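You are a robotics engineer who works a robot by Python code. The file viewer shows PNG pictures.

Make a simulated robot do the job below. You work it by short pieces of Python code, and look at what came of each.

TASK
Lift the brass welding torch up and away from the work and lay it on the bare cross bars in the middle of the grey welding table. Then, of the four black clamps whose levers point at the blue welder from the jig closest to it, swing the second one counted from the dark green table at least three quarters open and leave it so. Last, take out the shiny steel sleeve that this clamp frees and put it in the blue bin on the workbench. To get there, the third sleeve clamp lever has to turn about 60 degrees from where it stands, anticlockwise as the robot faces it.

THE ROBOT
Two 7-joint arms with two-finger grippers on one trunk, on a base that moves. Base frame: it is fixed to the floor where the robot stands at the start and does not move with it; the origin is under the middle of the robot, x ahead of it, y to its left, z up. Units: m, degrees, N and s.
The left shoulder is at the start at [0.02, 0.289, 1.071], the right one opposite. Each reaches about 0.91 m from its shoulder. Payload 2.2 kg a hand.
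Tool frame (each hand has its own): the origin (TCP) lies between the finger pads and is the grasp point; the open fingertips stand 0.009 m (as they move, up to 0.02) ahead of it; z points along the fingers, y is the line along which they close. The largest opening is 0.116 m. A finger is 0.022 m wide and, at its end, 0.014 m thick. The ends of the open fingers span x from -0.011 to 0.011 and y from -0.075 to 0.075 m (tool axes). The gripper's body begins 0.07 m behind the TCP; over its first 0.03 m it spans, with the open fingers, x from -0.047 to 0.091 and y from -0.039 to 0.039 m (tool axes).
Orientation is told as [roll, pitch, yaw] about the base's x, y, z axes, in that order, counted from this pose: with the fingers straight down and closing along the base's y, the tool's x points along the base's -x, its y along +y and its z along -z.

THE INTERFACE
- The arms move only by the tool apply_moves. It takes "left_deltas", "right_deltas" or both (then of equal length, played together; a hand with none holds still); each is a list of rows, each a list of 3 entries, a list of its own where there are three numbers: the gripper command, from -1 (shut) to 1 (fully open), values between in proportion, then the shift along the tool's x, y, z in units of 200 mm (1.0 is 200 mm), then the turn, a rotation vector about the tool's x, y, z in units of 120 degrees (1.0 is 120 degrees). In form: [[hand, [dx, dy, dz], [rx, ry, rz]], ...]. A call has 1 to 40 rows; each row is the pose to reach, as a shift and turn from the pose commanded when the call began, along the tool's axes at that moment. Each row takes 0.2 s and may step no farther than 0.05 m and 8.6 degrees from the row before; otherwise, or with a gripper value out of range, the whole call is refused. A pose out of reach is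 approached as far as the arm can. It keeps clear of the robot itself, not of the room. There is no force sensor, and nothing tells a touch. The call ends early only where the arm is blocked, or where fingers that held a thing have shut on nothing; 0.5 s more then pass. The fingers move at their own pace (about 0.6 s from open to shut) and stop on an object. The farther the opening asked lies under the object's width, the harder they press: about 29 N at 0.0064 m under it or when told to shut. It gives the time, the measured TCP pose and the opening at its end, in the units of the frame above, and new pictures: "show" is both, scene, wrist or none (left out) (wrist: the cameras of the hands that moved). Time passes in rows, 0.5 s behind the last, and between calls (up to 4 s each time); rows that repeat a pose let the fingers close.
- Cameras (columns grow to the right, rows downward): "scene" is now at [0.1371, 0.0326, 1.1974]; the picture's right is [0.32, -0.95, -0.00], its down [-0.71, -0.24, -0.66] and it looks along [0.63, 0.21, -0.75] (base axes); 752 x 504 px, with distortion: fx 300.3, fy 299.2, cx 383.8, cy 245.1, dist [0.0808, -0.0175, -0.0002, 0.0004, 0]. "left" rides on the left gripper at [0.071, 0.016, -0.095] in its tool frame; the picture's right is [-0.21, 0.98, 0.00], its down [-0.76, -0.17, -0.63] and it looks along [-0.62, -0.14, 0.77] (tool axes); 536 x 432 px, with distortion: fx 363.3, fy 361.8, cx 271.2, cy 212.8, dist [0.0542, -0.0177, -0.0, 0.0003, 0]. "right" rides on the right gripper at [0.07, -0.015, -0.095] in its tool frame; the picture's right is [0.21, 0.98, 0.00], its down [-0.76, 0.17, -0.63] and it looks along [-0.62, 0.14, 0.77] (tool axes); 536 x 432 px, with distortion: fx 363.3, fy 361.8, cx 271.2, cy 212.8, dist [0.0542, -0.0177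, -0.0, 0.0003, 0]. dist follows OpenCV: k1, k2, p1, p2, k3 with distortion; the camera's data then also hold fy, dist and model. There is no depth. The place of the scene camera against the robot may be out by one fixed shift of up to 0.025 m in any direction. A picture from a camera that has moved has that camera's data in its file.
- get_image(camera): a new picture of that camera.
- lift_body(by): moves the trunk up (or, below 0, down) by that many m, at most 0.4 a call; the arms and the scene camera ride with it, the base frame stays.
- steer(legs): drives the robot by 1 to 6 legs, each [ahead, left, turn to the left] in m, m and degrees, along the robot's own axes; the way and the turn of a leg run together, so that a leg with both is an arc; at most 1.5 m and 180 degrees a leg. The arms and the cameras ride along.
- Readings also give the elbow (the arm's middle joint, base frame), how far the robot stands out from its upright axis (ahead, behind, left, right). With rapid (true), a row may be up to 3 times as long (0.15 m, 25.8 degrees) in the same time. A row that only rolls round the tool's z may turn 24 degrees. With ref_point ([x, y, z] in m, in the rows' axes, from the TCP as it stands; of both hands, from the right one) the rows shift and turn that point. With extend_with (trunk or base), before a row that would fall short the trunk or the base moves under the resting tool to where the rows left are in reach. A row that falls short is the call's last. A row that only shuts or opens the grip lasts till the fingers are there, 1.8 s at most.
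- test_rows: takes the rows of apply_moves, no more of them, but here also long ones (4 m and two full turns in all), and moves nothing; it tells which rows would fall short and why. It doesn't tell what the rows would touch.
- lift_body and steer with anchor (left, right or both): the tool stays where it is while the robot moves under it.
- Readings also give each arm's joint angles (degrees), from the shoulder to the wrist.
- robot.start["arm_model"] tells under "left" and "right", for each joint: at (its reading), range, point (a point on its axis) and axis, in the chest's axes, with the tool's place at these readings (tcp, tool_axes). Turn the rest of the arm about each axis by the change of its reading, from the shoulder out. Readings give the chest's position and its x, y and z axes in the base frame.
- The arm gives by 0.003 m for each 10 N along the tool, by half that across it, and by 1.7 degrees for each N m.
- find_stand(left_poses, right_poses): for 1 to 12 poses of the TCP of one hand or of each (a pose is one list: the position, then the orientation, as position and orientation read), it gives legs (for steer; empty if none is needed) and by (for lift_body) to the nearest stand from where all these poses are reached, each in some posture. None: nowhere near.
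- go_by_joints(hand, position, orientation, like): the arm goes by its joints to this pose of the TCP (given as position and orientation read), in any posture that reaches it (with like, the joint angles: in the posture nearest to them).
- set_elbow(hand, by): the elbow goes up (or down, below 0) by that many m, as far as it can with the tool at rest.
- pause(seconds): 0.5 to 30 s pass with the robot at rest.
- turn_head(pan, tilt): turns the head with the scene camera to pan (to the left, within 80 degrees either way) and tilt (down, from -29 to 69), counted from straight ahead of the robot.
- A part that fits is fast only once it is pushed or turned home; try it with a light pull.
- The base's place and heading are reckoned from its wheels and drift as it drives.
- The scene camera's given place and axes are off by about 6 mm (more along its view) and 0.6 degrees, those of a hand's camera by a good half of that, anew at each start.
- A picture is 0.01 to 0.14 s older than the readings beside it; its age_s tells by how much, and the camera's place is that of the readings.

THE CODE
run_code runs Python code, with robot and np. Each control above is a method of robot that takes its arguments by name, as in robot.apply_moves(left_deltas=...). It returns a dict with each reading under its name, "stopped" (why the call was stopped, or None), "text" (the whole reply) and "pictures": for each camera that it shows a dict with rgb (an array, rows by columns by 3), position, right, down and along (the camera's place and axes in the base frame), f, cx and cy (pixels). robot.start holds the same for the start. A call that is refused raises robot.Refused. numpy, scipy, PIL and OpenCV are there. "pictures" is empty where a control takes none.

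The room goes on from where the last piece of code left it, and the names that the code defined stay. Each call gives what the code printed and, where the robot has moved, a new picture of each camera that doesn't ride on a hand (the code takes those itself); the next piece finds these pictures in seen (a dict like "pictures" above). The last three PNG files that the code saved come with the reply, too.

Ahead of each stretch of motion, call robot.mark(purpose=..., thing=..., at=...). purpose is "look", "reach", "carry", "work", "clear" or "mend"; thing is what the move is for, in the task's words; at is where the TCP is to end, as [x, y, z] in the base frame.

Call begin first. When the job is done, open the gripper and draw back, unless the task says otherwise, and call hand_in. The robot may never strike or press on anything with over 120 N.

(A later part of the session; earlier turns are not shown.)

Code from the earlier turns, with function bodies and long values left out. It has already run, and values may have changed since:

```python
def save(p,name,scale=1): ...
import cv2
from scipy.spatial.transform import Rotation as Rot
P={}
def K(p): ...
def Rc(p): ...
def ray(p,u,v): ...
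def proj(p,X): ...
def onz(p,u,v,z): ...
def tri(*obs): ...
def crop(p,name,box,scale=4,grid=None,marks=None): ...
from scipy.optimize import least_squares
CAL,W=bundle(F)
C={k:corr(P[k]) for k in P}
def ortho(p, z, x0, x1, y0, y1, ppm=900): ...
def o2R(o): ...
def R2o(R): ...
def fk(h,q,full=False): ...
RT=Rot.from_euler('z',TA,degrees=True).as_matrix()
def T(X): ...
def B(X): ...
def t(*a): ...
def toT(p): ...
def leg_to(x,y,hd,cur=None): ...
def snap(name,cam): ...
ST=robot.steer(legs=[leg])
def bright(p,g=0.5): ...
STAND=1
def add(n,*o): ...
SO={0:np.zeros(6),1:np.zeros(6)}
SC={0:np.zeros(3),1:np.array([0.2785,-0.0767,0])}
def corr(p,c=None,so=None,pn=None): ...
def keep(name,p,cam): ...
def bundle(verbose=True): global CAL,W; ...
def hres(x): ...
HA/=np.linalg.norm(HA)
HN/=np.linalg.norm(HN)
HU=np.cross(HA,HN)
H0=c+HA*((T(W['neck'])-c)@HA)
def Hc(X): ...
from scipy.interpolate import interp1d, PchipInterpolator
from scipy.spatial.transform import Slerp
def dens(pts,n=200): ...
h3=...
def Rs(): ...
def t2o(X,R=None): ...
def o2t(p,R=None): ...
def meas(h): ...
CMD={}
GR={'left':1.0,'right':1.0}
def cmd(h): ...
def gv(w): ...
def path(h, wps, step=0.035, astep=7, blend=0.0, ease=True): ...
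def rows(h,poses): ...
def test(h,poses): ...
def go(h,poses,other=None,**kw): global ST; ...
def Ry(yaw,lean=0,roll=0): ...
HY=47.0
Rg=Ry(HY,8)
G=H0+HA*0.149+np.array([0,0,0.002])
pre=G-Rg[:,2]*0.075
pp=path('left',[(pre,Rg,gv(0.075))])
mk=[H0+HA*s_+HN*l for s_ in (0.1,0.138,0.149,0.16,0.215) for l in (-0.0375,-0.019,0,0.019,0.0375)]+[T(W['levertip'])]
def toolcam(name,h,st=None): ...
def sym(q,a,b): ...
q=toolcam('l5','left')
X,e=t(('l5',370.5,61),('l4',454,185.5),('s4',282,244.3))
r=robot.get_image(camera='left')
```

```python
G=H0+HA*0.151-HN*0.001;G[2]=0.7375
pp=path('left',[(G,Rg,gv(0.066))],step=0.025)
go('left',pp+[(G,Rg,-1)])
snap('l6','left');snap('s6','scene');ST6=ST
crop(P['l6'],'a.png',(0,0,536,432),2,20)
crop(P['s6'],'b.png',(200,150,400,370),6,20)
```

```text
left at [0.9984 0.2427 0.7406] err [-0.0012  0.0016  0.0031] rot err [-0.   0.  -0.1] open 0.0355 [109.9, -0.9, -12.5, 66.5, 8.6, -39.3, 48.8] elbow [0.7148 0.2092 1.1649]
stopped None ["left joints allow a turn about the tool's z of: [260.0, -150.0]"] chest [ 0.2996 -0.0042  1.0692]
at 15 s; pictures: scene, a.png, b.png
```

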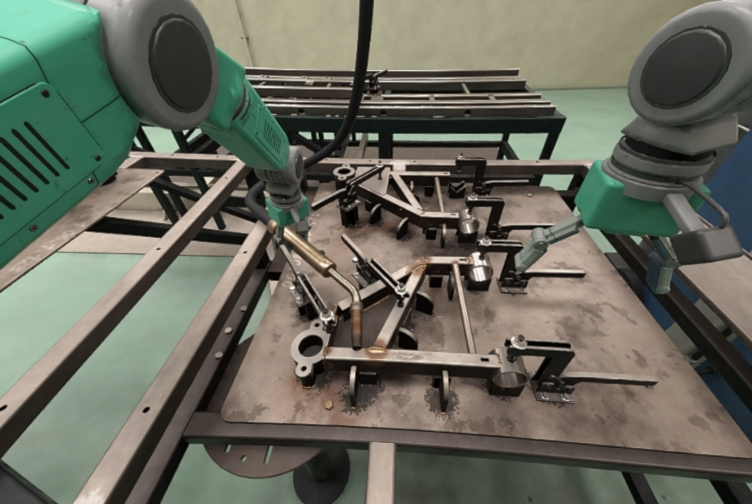

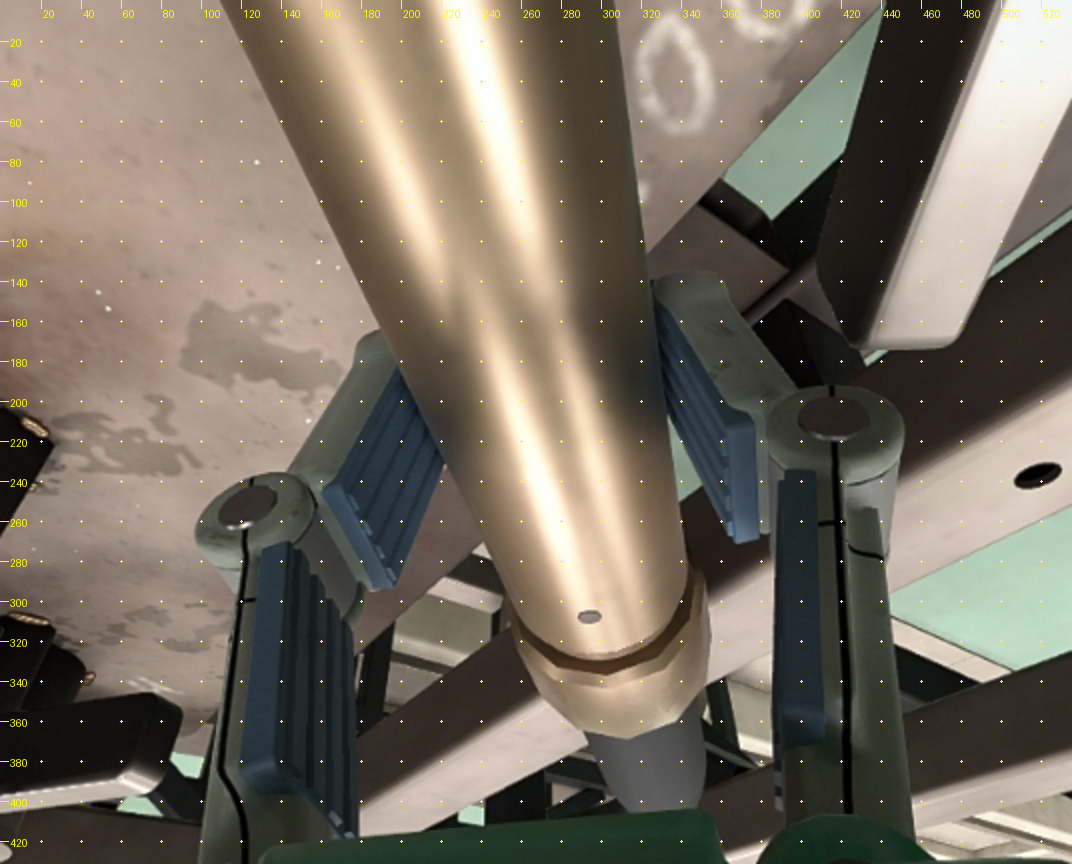

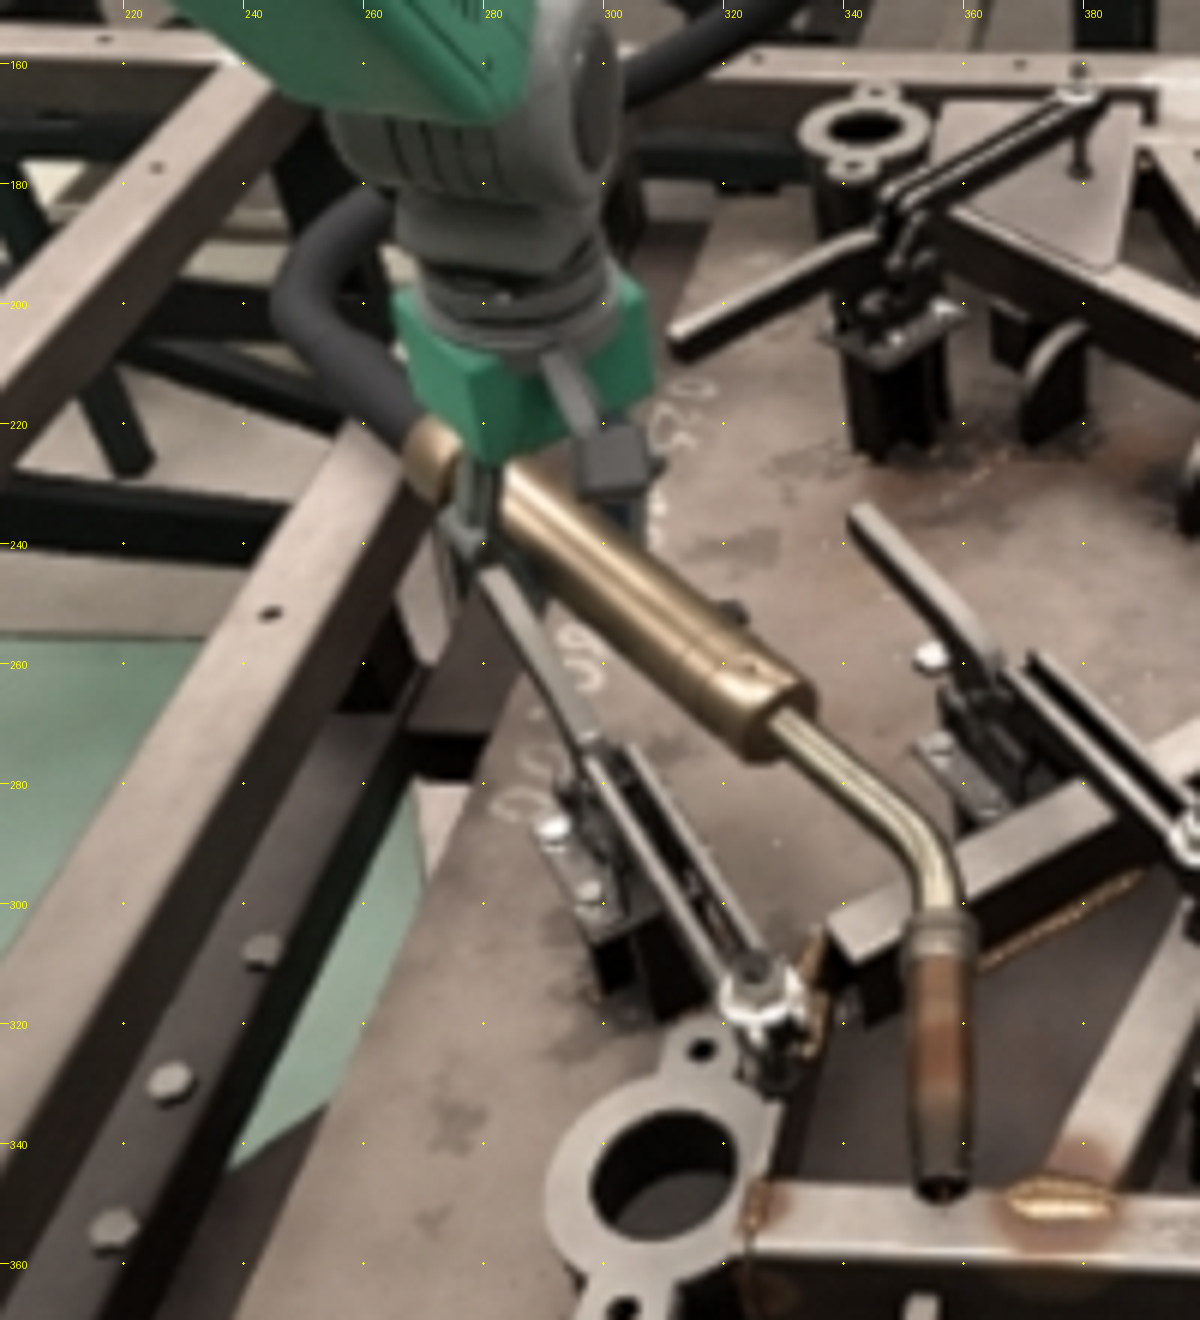

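```python
robot.mark(purpose="carry",thing="brass welding torch",at=t2o([0.99,0.494,0.742]).tolist())
up=G+[0,0,0.16]
zs=[0.004,0.012,0.025,0.043,0.065,0.09,0.115,0.138,0.153,0.16]
pp=[(G+[0,0,z],Rg,-1) for z in zs]
go('left',pp)
snap('l7','left');snap('s7','scene');snap('r7','right');ST7=ST
crop(P['l7'],'a.png',(0,0,536,432),2,20)
crop(P['s7'],'b.png',(180,100,400,340),6,20)
```

```text
left at [0.9982 0.2415 0.9001] err [-0.0014  0.0003  0.0026] rot err [-0.4  0.5  0.1] open 0.0351 [126.7, -2.1, -13.8, 70.6, 7.6, -52.5, 47.6] elbow [0.6722 0.2095 1.2648]
stopped None ["left joints allow a turn about the tool's z of: [250.0, -150.0]"] chest [ 0.3014 -0.0027  1.0699]
at 17 s; pictures: scene, a.png, b.png
```

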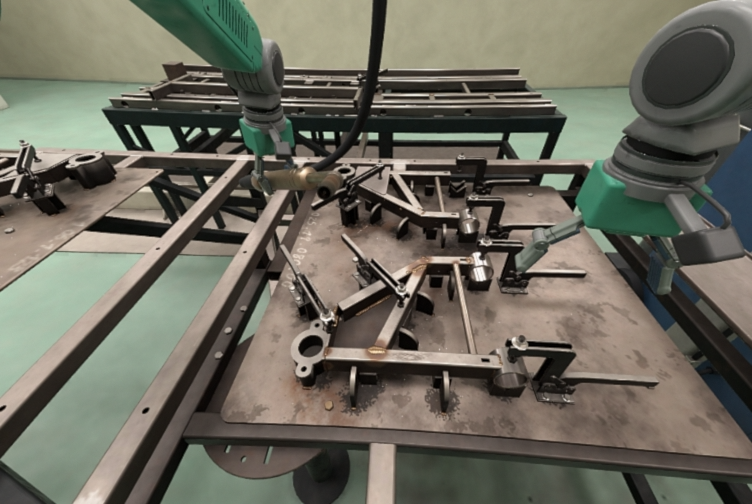

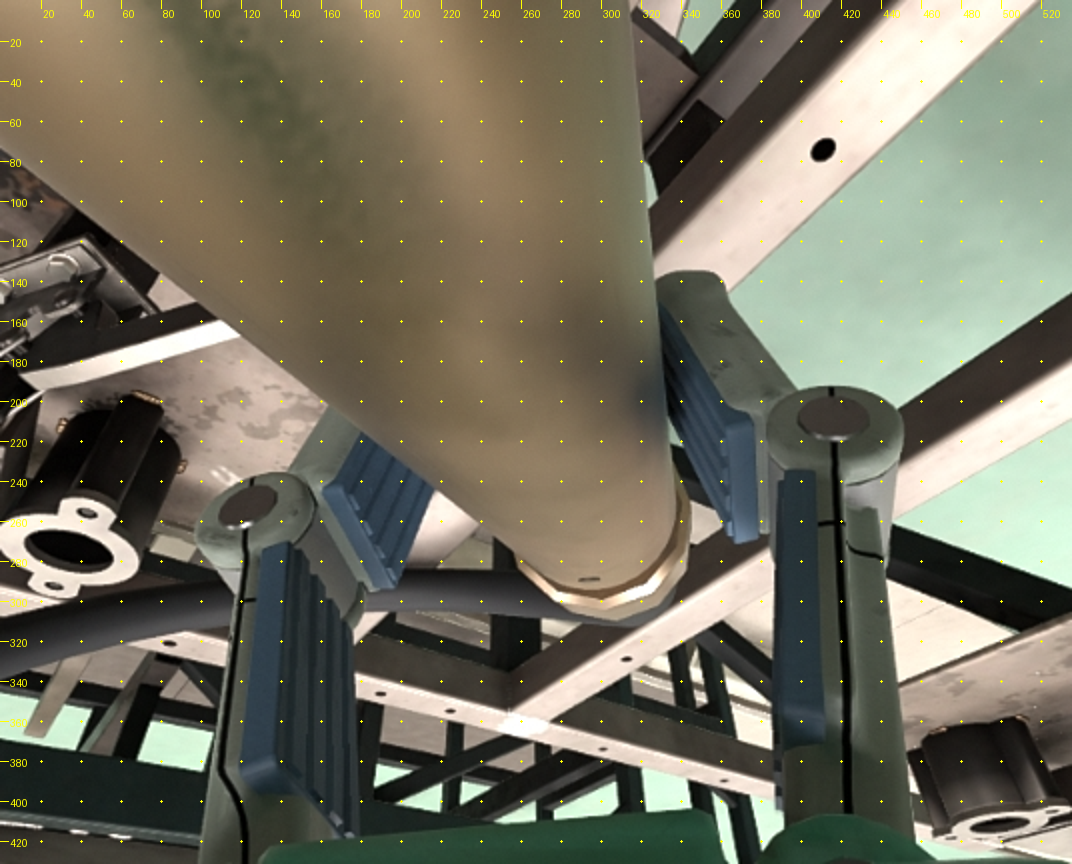

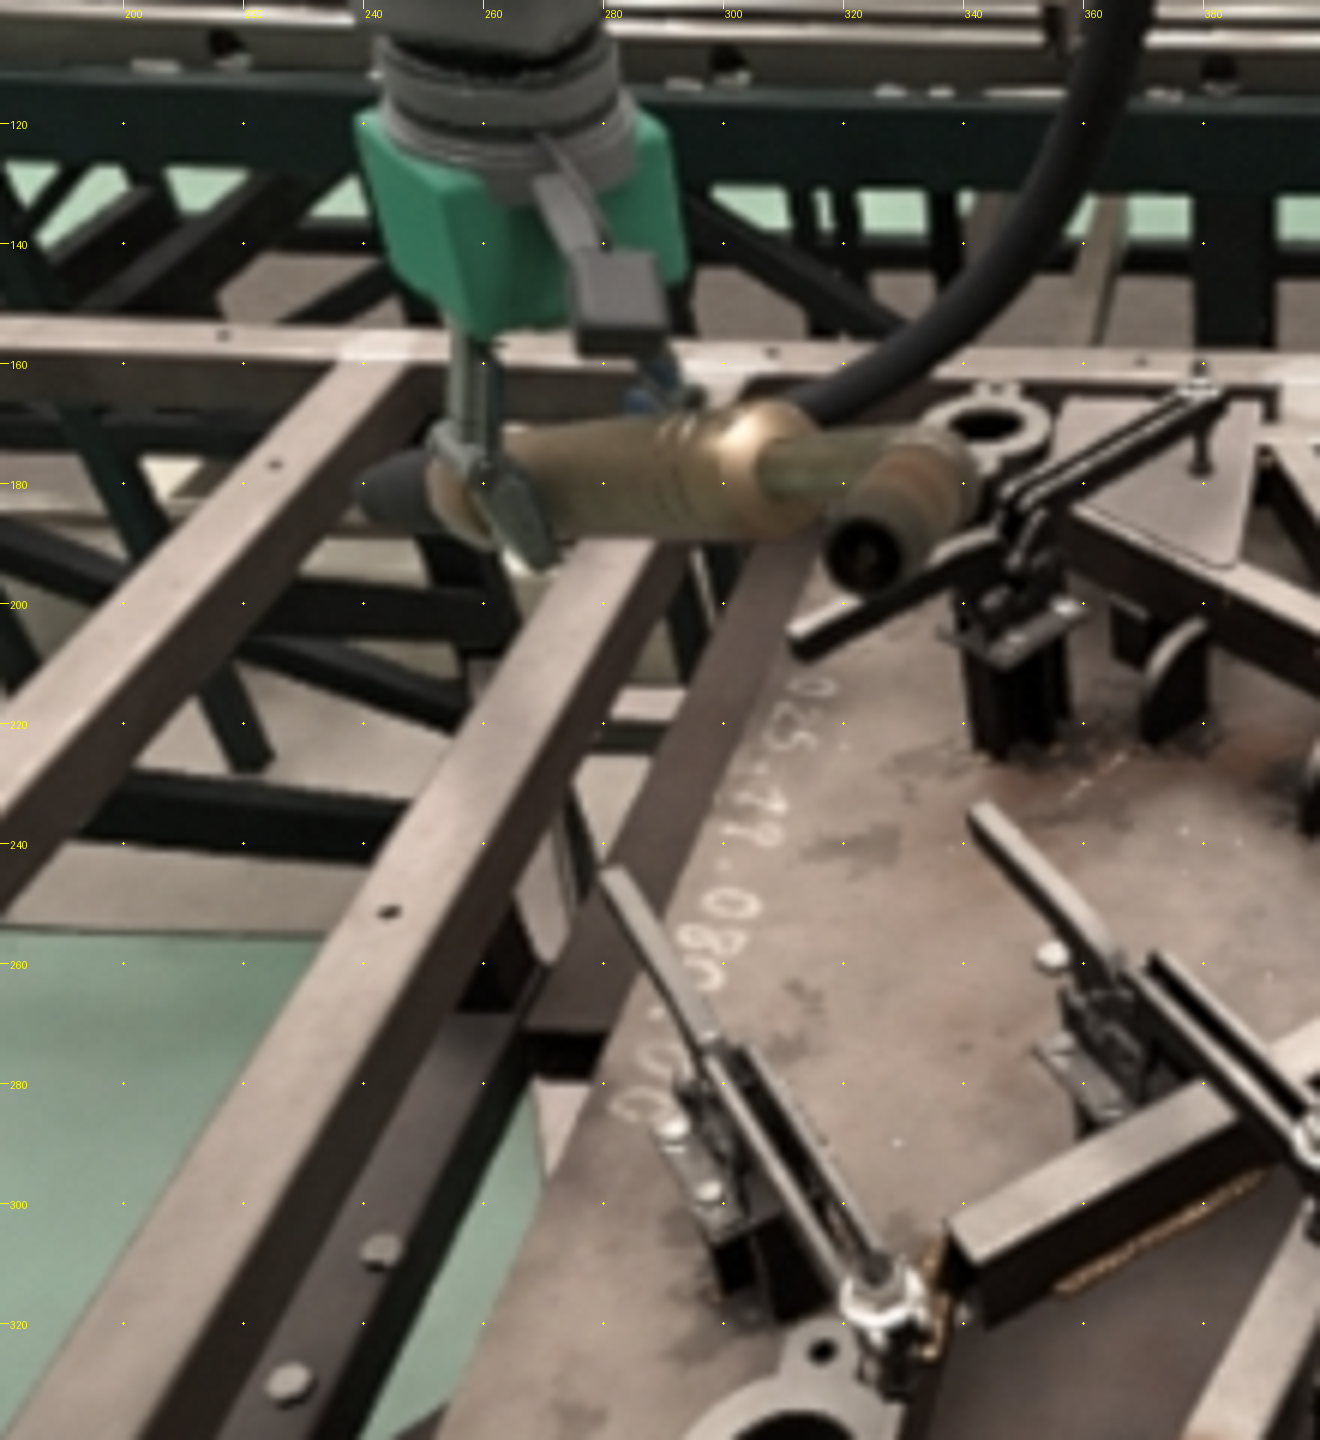

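```python
X,e=t(('l5',288.5,188),('l6',294,308));D2=Hc(X);print('dot2',D2,e)
p6,R6=o2t(ST6['left_position'],o2R(ST6['left_orientation']));print('tcp in torch',Hc(p6))
RH=np.array([HA,HN,HU]).T
TIP=Hc(T(W['tip']));NB=np.array([-0.1123,0.0236,0.004]);NECK=np.array([0,0.001,0.003]);GH=Hc(p6)
def torchpose(x,st):
    p,R=o2t(st['left_position'],o2R(st['left_orientation']))
    Rt=R@R6.T@RH@Rot.from_rotvec(x[:3]).as_matrix()
    return lambda Y: p+R@R6.T@RH@x[3:6]+(np.array(Y)-GH)@Rt.T
def fit_torch(obs,st):
    def rs(x):
        f=torchpose(x,st)
        return np.r_[np.concatenate([proj(C[k],B(f(Y)))[0]-[u,v] for k,Y,u,v in obs]),x/[0.2,1,0.01,0.003,0.001,0.003]]
    s=least_squares(rs,np.zeros(6),x_scale=0.01);print(np.degrees(s.x[:3]),s.x[3:],s.fun.round(1));return s.x,torchpose(s.x,st)
x7,f=fit_torch([('s7',TIP,323,192),('s7',NB,335,178),('s7',NECK,309,177.5),('l7',D2,293.5,289)],ST7)
for Y in (TIP,NB,NECK,[0.25,0,0],[0.37,0,0]):print(f(Y))
for k,a,b in [('barB',(225.5,176.8),(157.5,248.5))]:
    print(T(onz(C['s7'],*a,0.723)),T(onz(C['s7'],*b,0.723)))
crop(P['s7'],'b.png',(0,100,400,400),3.5,20,proj(C['s7'],B(f([[s_,0,0] for s_ in np.arange(0,0.4,0.05)]))))
save(P['r7'],'a.png',2)
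```

```text
dot2 [ 0.1911 -0.0027  0.0177] [0.001, 0.001]
tcp in torch [0.1513 0.001  0.0011]
[ 3.032  21.3907 -0.1801] [0.0035 0.0014 0.004 ] [ 1.6  0.  -2.1  0.4 -0.  -1.  -0.6 -0.3  0.3  0.4 -0.3  1.2  1.4  1.3]
[0.7349 0.0731 1.0337]
[0.8185 0.0811 1.0059]
[0.9051 0.142  0.962 ]
[1.0621 0.3115 0.8665]
[1.1375 0.3935 0.8219]
[1.3381 0.5578 0.723 ] [0.9766 0.5589 0.723 ]
at 17 s; pictures: b.png, a.png
```

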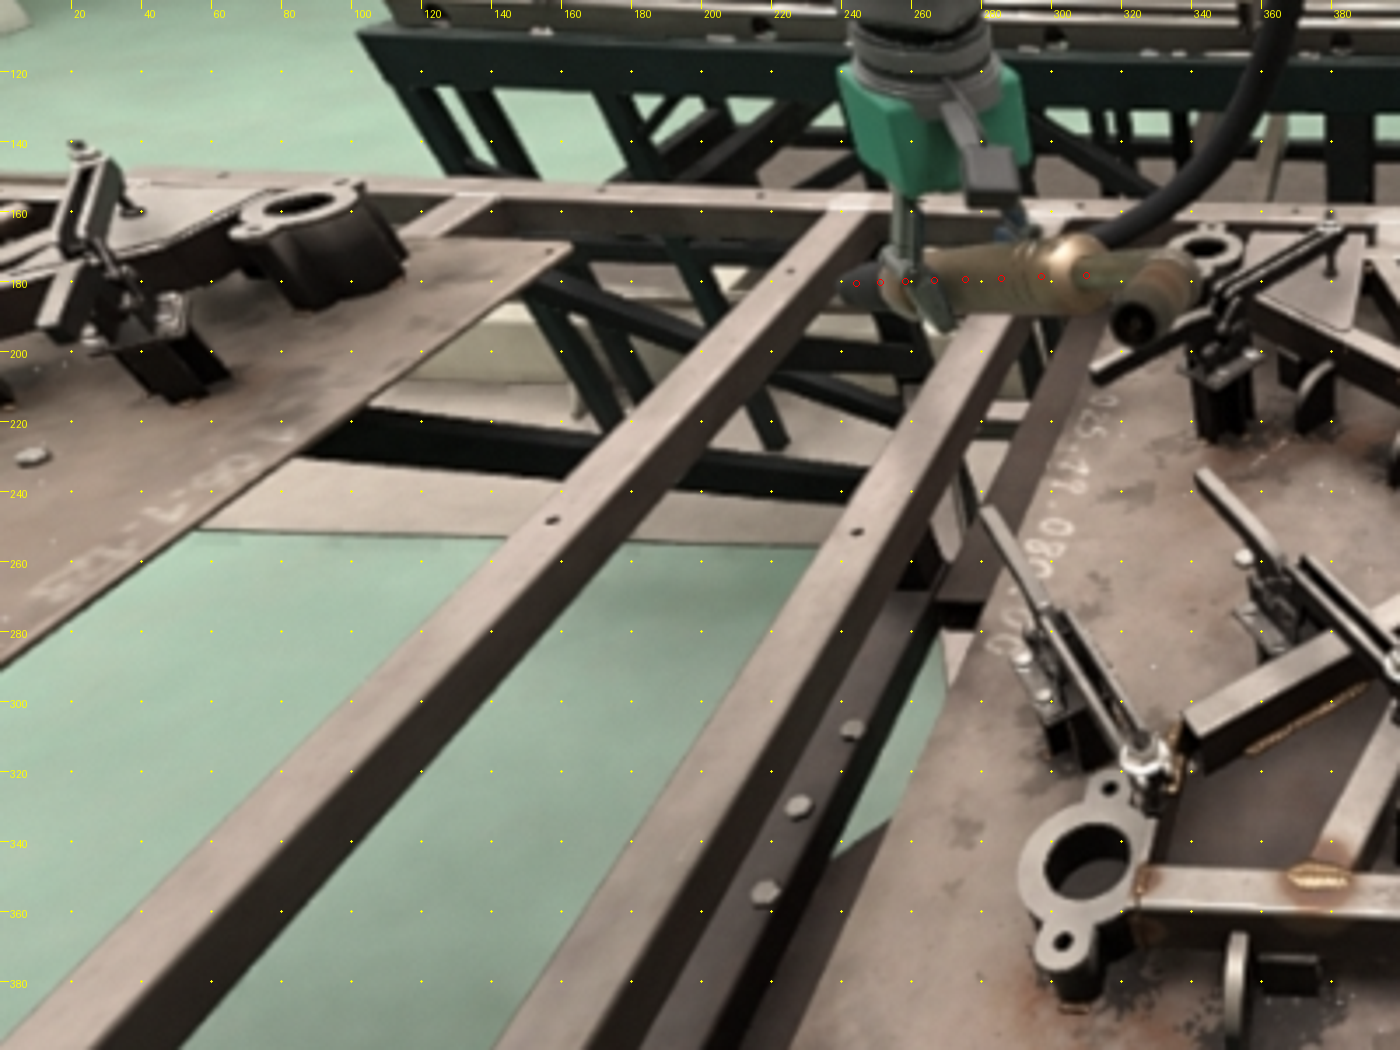

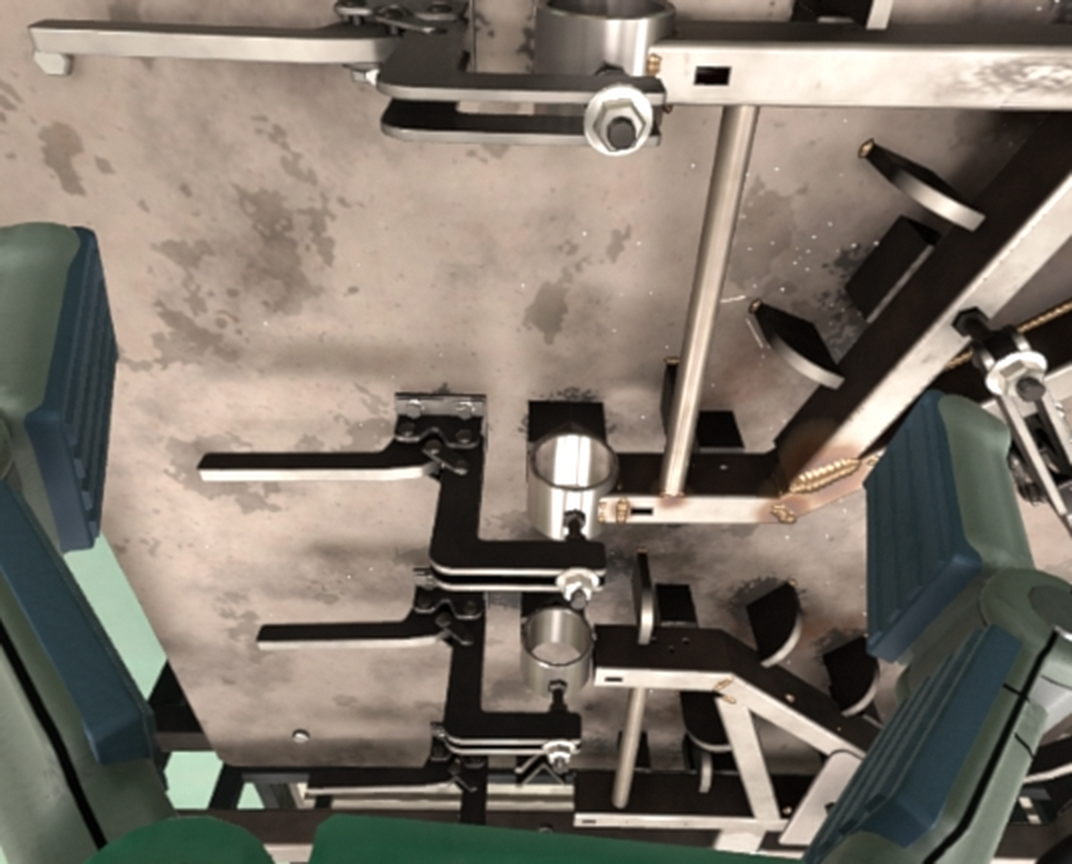

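```python
PL=np.array([1.0,0.474,0.74])
pp=path('left',[([1.0,0.43,0.885],Ry(36,11),-1),([1.0,0.474,0.815],Ry(33.5,20),-1)],step=0.025,astep=3.5,blend=2.5)
r=test('left',pp+[(PL,Ry(33.5,30),-1)])
if 'every row' in r['text']:
    go('left',pp)
    snap('l8','left');snap('s8','scene');ST8=ST
    f=torchpose(x7,ST8)
    crop(P['l8'],'a.png',(0,0,536,432),2,20)
    crop(P['s8'],'b.png',(60,80,400,400),4,20,proj(C['s8'],B(f([TIP,NB,NECK,[0.25,0,0],[0.37,0,0]]))))
```

```text
14 rows: every row is in reach
left at [0.9991 0.475  0.8181] err [-0.0009  0.001   0.0031] rot err [-0.3  0.3 -0.3] open 0.0351 [123.5, 19.0, -19.0, 76.6, -2.4, -26.1, 21.9] elbow [0.6866 0.3461 1.2319]
stopped None ["left joints allow a turn about the tool's z of: [230.0, -190.0]"] chest [0.3009 0.0001 1.069 ]
at 21 s; pictures: scene, a.png, b.png
```

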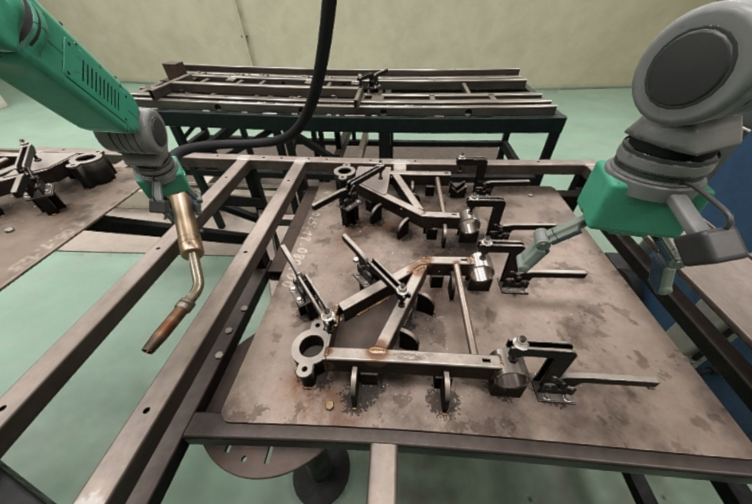

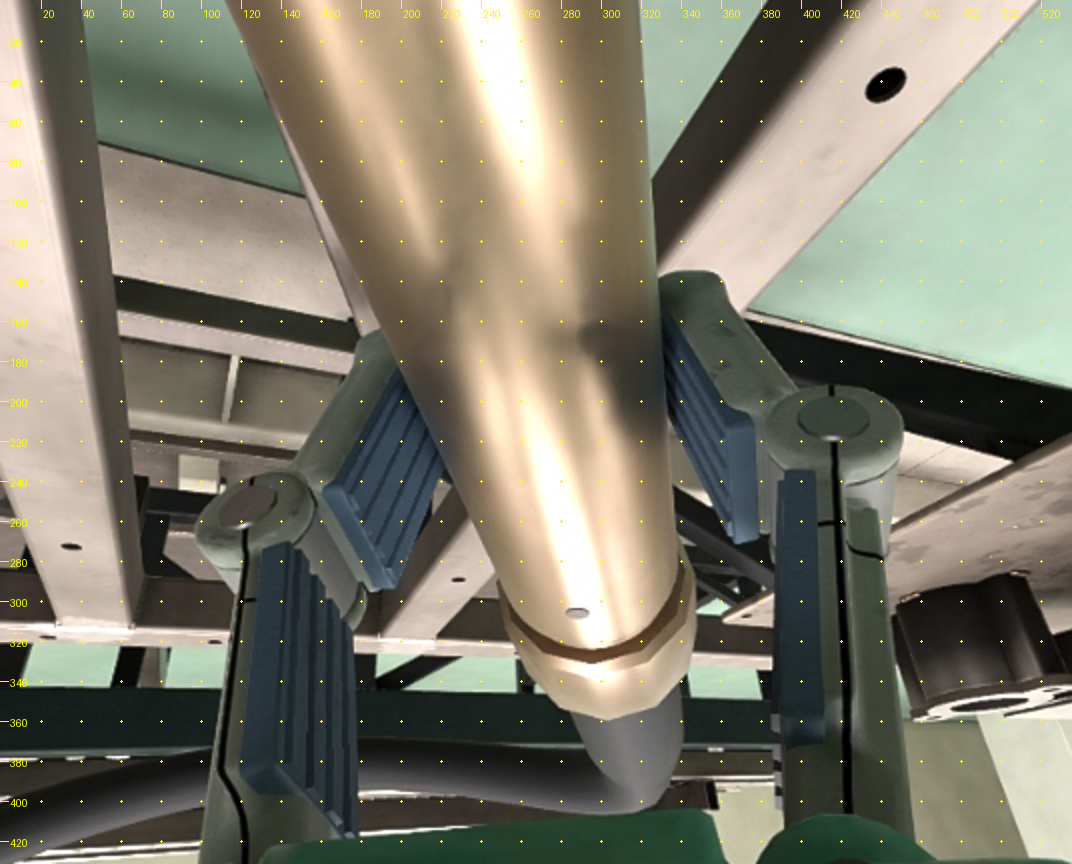

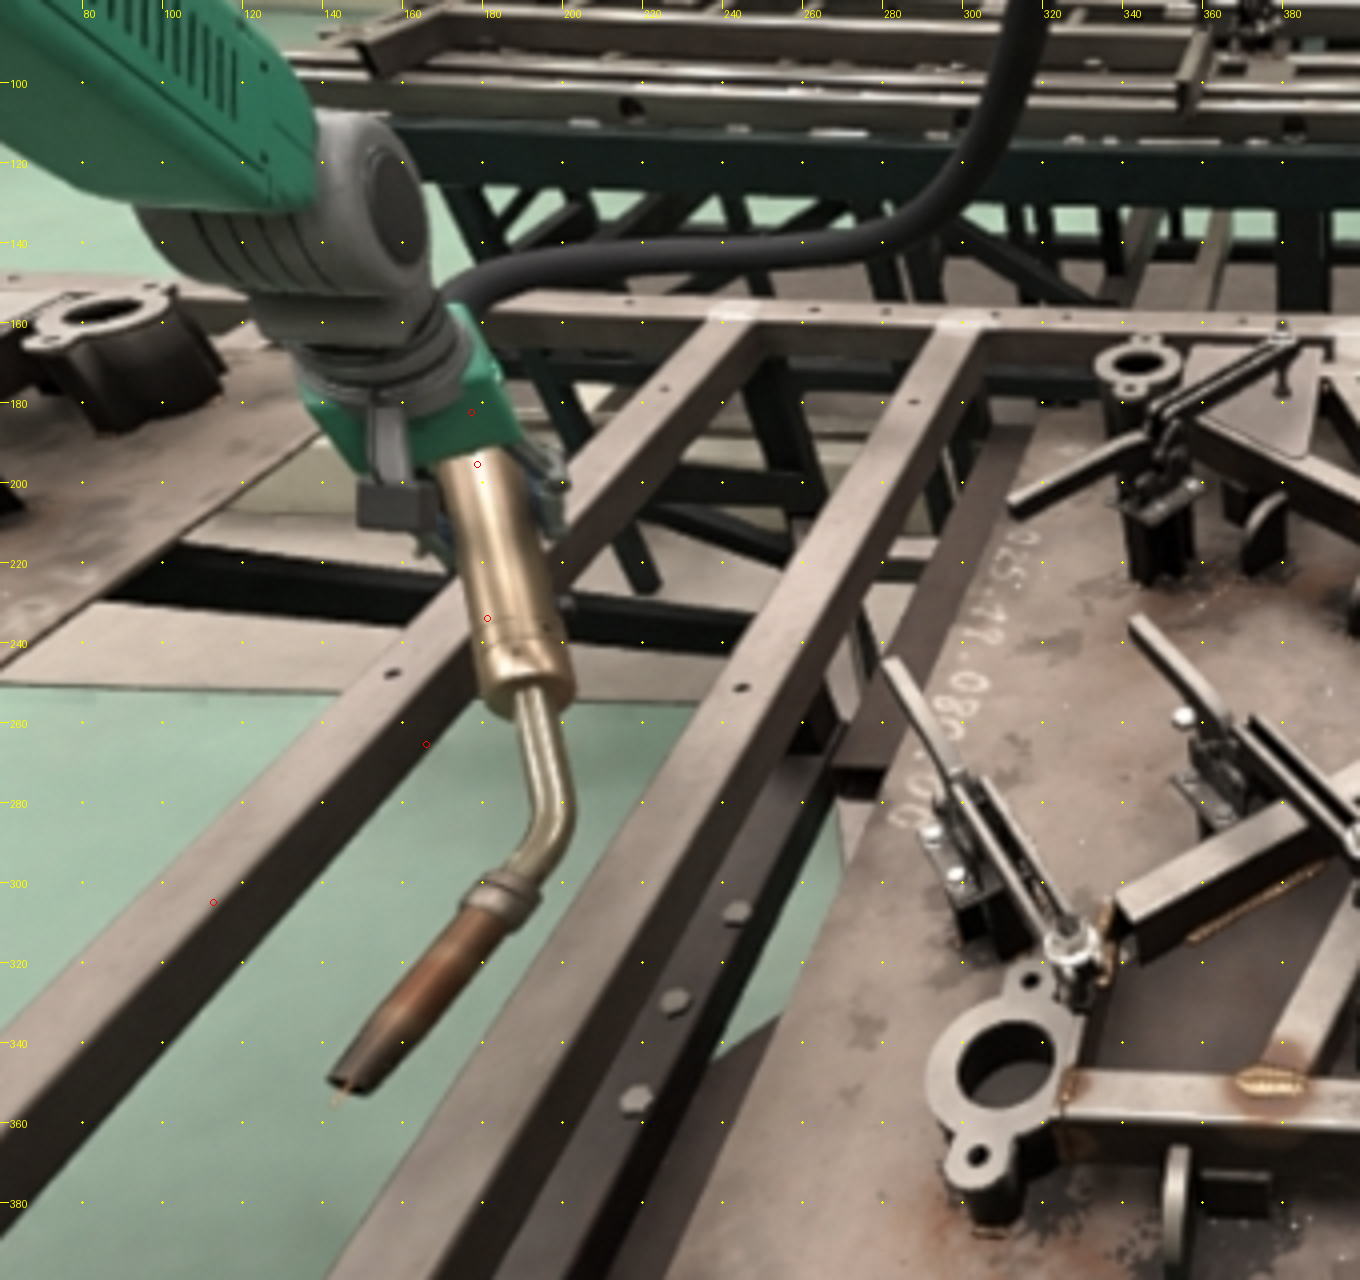

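```python
DOT=Hc(T(W['dot']))
x8,f=fit_torch([('s8',TIP,147.5,350.5),('s8',NB,185,304),('s8',NECK,192,251),('s8',DOT,188.7,242.5),('l8',D2,288,305.7)],ST8)
for Y in (TIP,NB,NECK,[0.25,0,0],[0.3,0,0],[0.37,0,0]):print(f(Y))
for u,v in [(442,39.5),(228.5,289),(35,272.5),(48,70),(326,90),(388,0),(515,0),(375,153)]: print((u,v),T(onz(C['l8'],u,v,0.723)))
print(T(onz(C['s8'],244.7,251.3,0.723)),T(onz(C['s8'],146,410,0.723)))
```

```text
[ 3.0222  4.3754 -0.8463] [ 0.0004 -0.0001  0.0019] [ 0.2  0.4  1.  -2.5 -0.5  3.3 -0.9 -0.6  0.   0.   0.3  0.1 -1.5  0.1
 -0.1  0.6]
[0.6794 0.3613 0.7839]
[0.7671 0.3512 0.7903]
[0.8731 0.3931 0.8025]
[1.0818 0.5275 0.8317]
[1.1234 0.5545 0.8381]
[1.1817 0.5923 0.8471]
(442, 39.5) [0.9723 0.5586 0.723 ]
(228.5, 289) [1.3326 0.5561 0.723 ]
(35, 272.5) [1.3215 0.3488 0.723 ]
(48, 70) [1.0522 0.3828 0.723 ]
(326, 90) [1.0171 0.5191 0.723 ]
(388, 0) [0.9657 0.521  0.723 ]
(515, 0) [0.9468 0.5758 0.723 ]
(375, 153) [1.0534 0.5783 0.723 ]
[0.9723 0.3538 0.723 ] [0.6211 0.3552 0.723 ]
at 21 s; pictures: none, as the robot has not moved
```

```python
PL=np.array([1.0,0.4765,0.7335]);Rp=Ry(34.2,13)
robot.mark(purpose="carry",thing="brass welding torch",at=t2o(PL).tolist())
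pp=path('left',[(PL+[0,0,0.02],Rp,-1),(PL,Rp,-1)],step=0.018,astep=3,blend=1)
go('left',pp)
snap('l9','left');snap('s9','scene');ST9=ST
f=torchpose(x8,ST9)
for Y in (TIP,NB,NECK,[0.25,0,0],[0.3,0,0],[0.37,0,0]):print(f(Y))
crop(P['l9'],'a.png',(0,0,536,432),2,20)
crop(P['s9'],'b.png',(60,80,400,400),4,20,proj(C['s9'],B(f([TIP,NB,NECK,[0.25,0,0],[0.37,0,0]]))))
```

```text
left at [0.9996 0.4761 0.7392] err [-0.0004 -0.0004  0.0057] rot err [ 0.5 -0.2  0.1] open 0.0351 [112.0, 24.0, -12.9, 65.7, -0.8, -31.3, 19.3] elbow [0.709  0.368  1.1652]
stopped None ["left joints allow a turn about the tool's z of: [220.0, -180.0]"] chest [ 0.3004 -0.0011  1.0697]
[0.6787 0.3606 0.7415]
[0.7667 0.351  0.7409]
[0.8731 0.3935 0.7407]
[1.0829 0.5294 0.7416]
[1.1248 0.5567 0.7424]
[1.1834 0.595  0.7435]
at 23 s; pictures: scene, a.png, b.png
```

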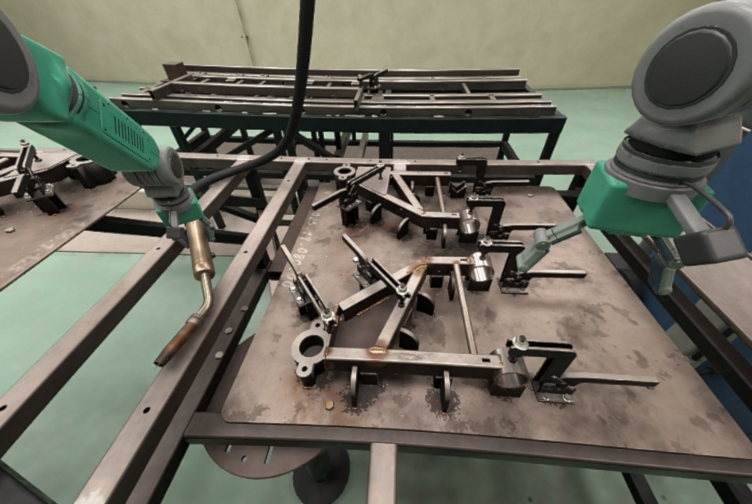

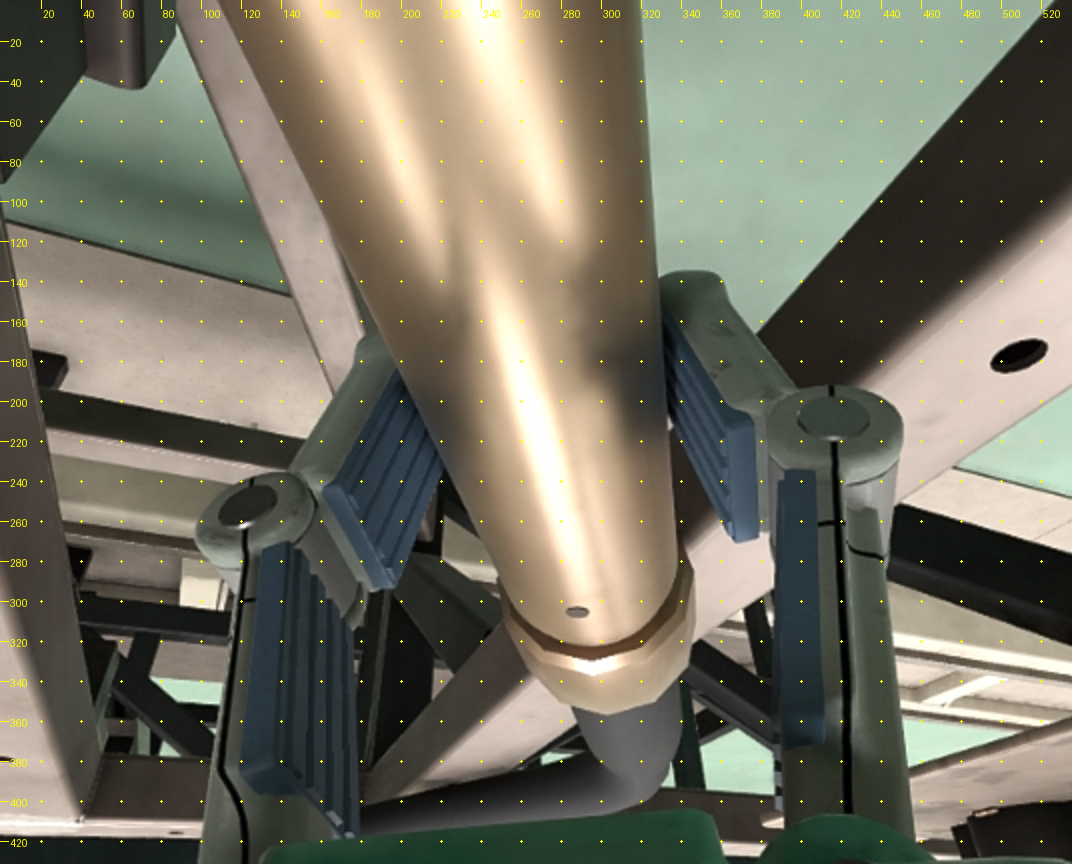

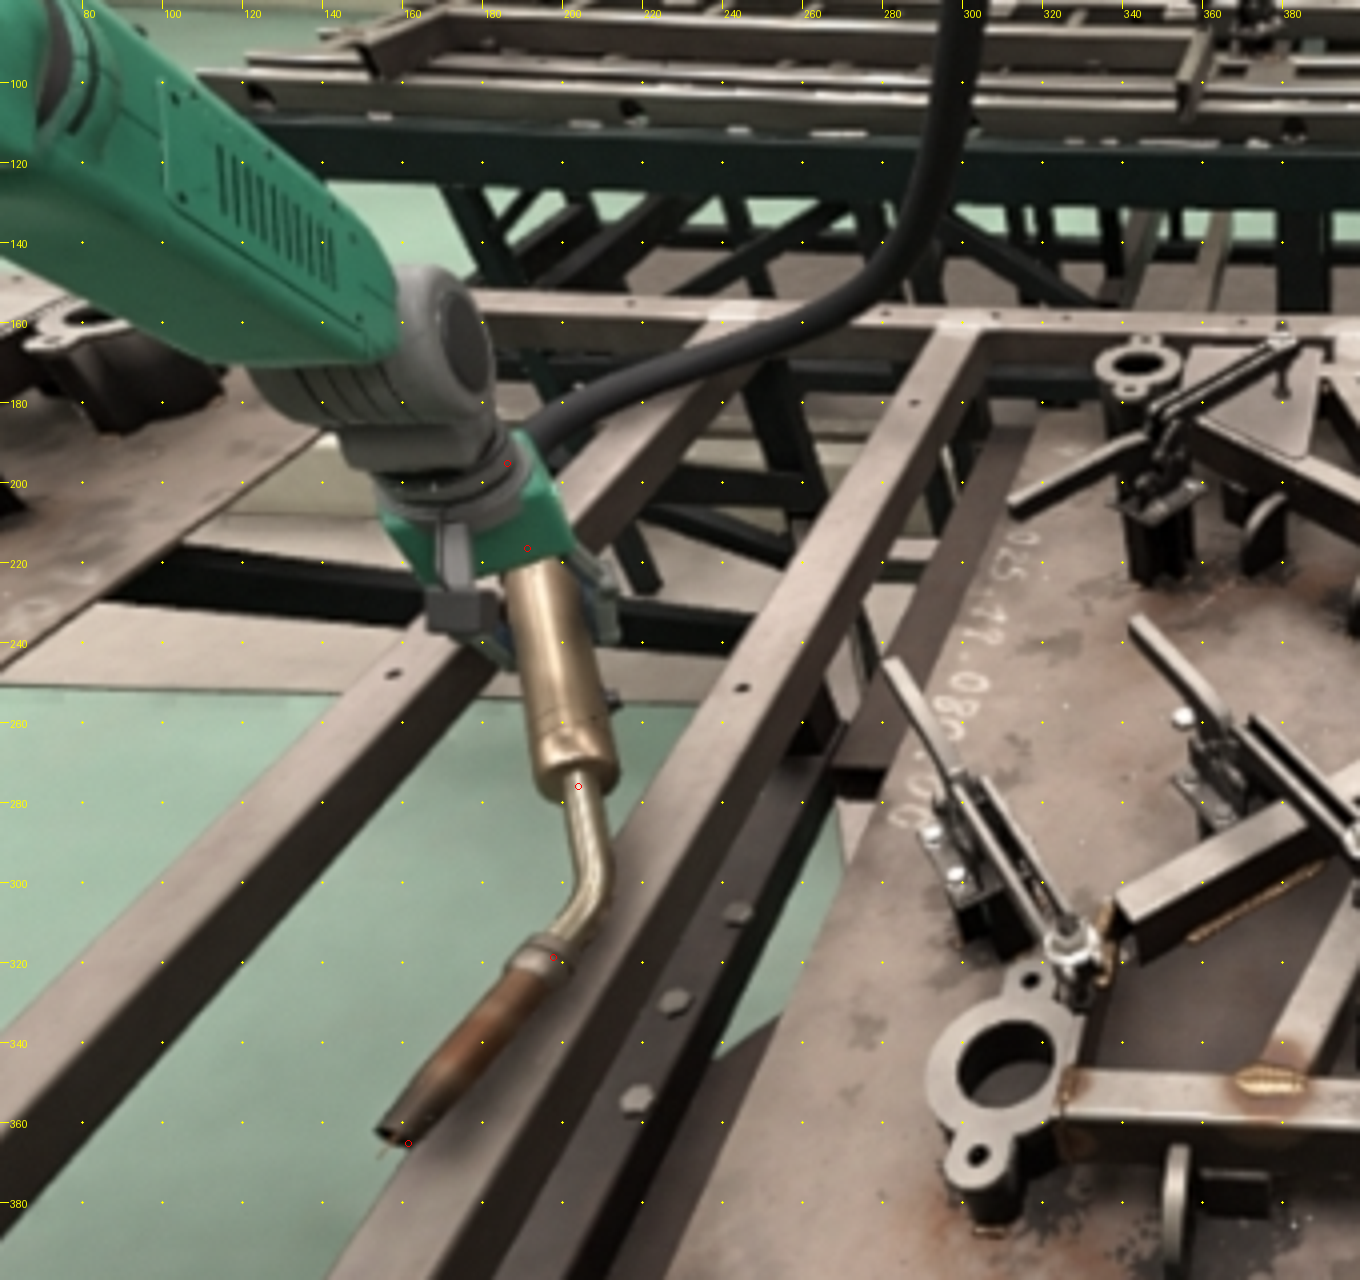

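```python
x9,f=fit_torch([('s9',TIP,158,363),('s9',NB,194.5,318),('s9',NECK,204.3,272),('s9',DOT,201.5,263.5),('l9',D2,288,305)],ST9)
for Y in (TIP,NB,NECK,[0.25,0,0],[0.3,0,0],[0.37,0,0]):print(f(Y))
for z in (0.736,0.742,0.748): print(T(onz(C['s9'],158,363,z)),T(onz(C['s9'],194.5,318,z)),T(onz(C['s9'],207,303,z)))
crop(P['s9'],'b.png',(130,240,260,400),8,20,proj(C['s9'],B([[u,v,0.723] for u in (0.65,0.7,0.75,0.8,0.85) for v in (0.3345,0.3745)])))
```

```text
[ 2.6855  6.0127 -0.9819] [-0.0002 -0.0003  0.0023] [ 0.4 -0.3  1.4 -1.4 -1.1  2.7 -1.6 -0.3  0.  -0.1  0.2  0.1 -1.7 -0.1
 -0.3  0.8]
[0.6782 0.3608 0.7508]
[0.7662 0.351  0.7487]
[0.8726 0.3932 0.7453]
[1.0827 0.5286 0.7391]
[1.1246 0.5558 0.7385]
[1.1833 0.594  0.7376]
[0.6854 0.3729 0.736 ] [0.7719 0.3616 0.736 ] [0.8067 0.3563 0.736 ]
[0.6823 0.3681 0.742 ] [0.7677 0.3569 0.742 ] [0.802  0.3517 0.742 ]
[0.6792 0.3634 0.748 ] [0.7635 0.3523 0.748 ] [0.7974 0.3471 0.748 ]
at 23 s; pictures: b.png
```

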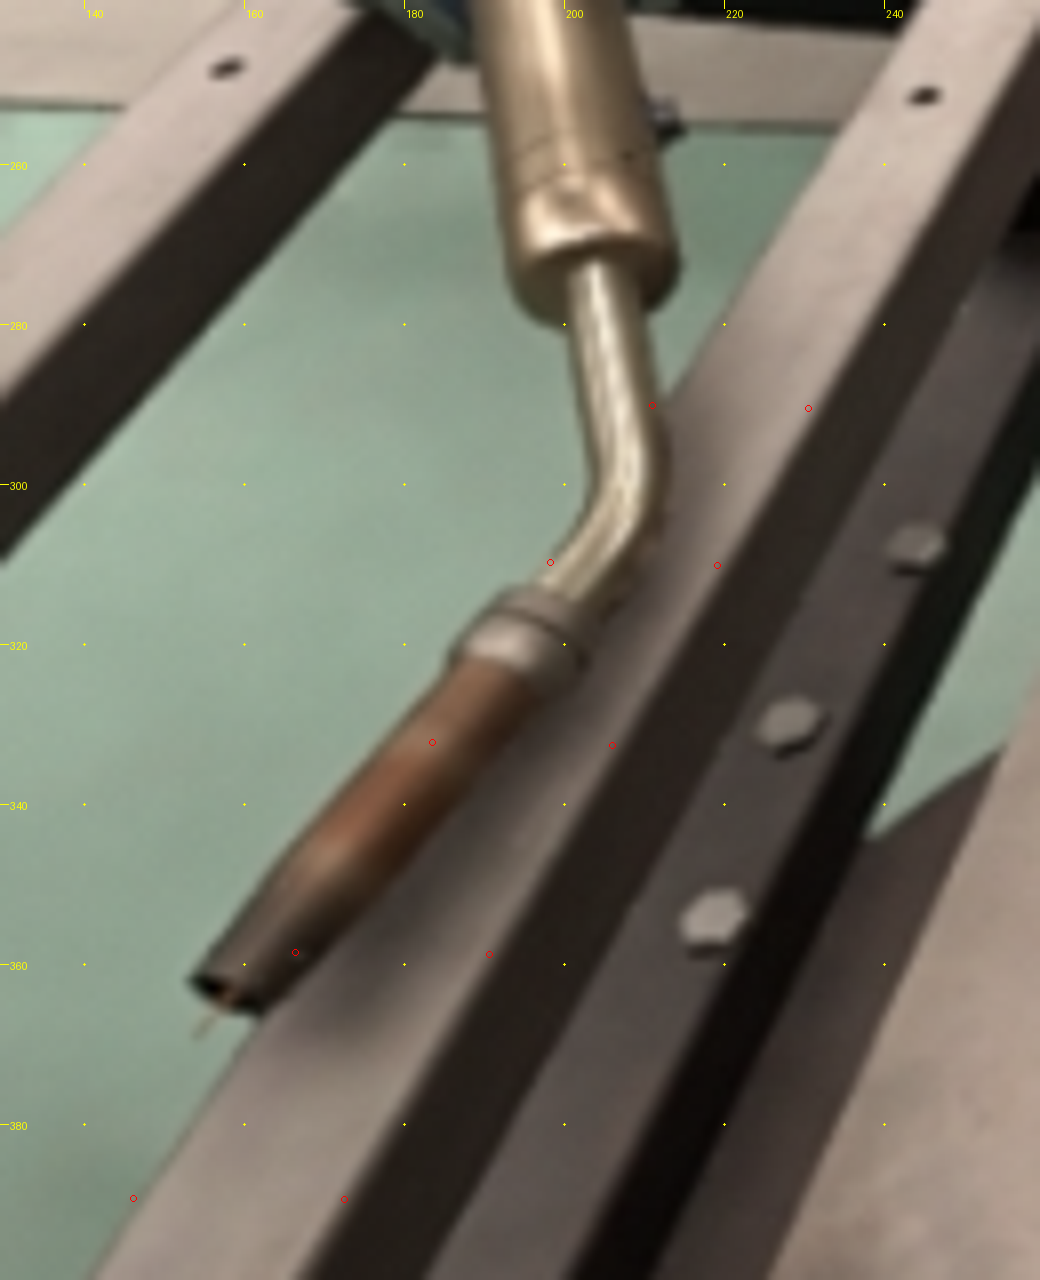

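```python
PL2=PL+[0,0,-0.003];Rp2=Ry(34.5,15.2)
go('left',[(PL+[0,0,-0.0015],Ry(34.35,14.1),-1),(PL2,Rp2,-1)])
snap('s10','scene')
robot.mark(purpose="clear",thing="brass welding torch",at=t2o([0.80,0.33,0.92]).tolist())
go('left',[(PL2,Rp2,gv(0.04)),(PL2-Rp2[:,2]*0.002,Rp2,gv(0.06))])
snap('l11','left');snap('s11','scene');ST11=ST
crop(P['l11'],'a.png',(0,0,536,432),2,20)
crop(P['s10'],'b.png',(130,200,280,400),5,20)
crop(P['s11'],'c.png',(60,80,400,400),4,20)
```

```text
left at [0.9978 0.4761 0.7389] err [-0.0022 -0.0004  0.0084] rot err [ 0.6 -0.2 -0. ] open 0.0351 [112.4, 23.2, -13.8, 67.9, -0.9, -27.7, 20.3] elbow [0.7101 0.3627 1.1678]
stopped None ["left joints allow a turn about the tool's z of: [230.0, -190.0]"] chest [ 0.2996 -0.0014  1.0697]
left at [0.9975 0.4765 0.7354] err [-0.0021  0.0003  0.003 ] rot err [-0.1 -0.2 -0.2] open 0.0584 [111.8, 22.9, -14.1, 67.5, -0.7, -27.9, 20.8] elbow [0.711  0.3595 1.1642]
stopped None ["left joints allow a turn about the tool's z of: [230.0, -190.0]"] chest [ 0.2993 -0.0015  1.0696]
at 26 s; pictures: scene, a.png, b.png, c.png
```

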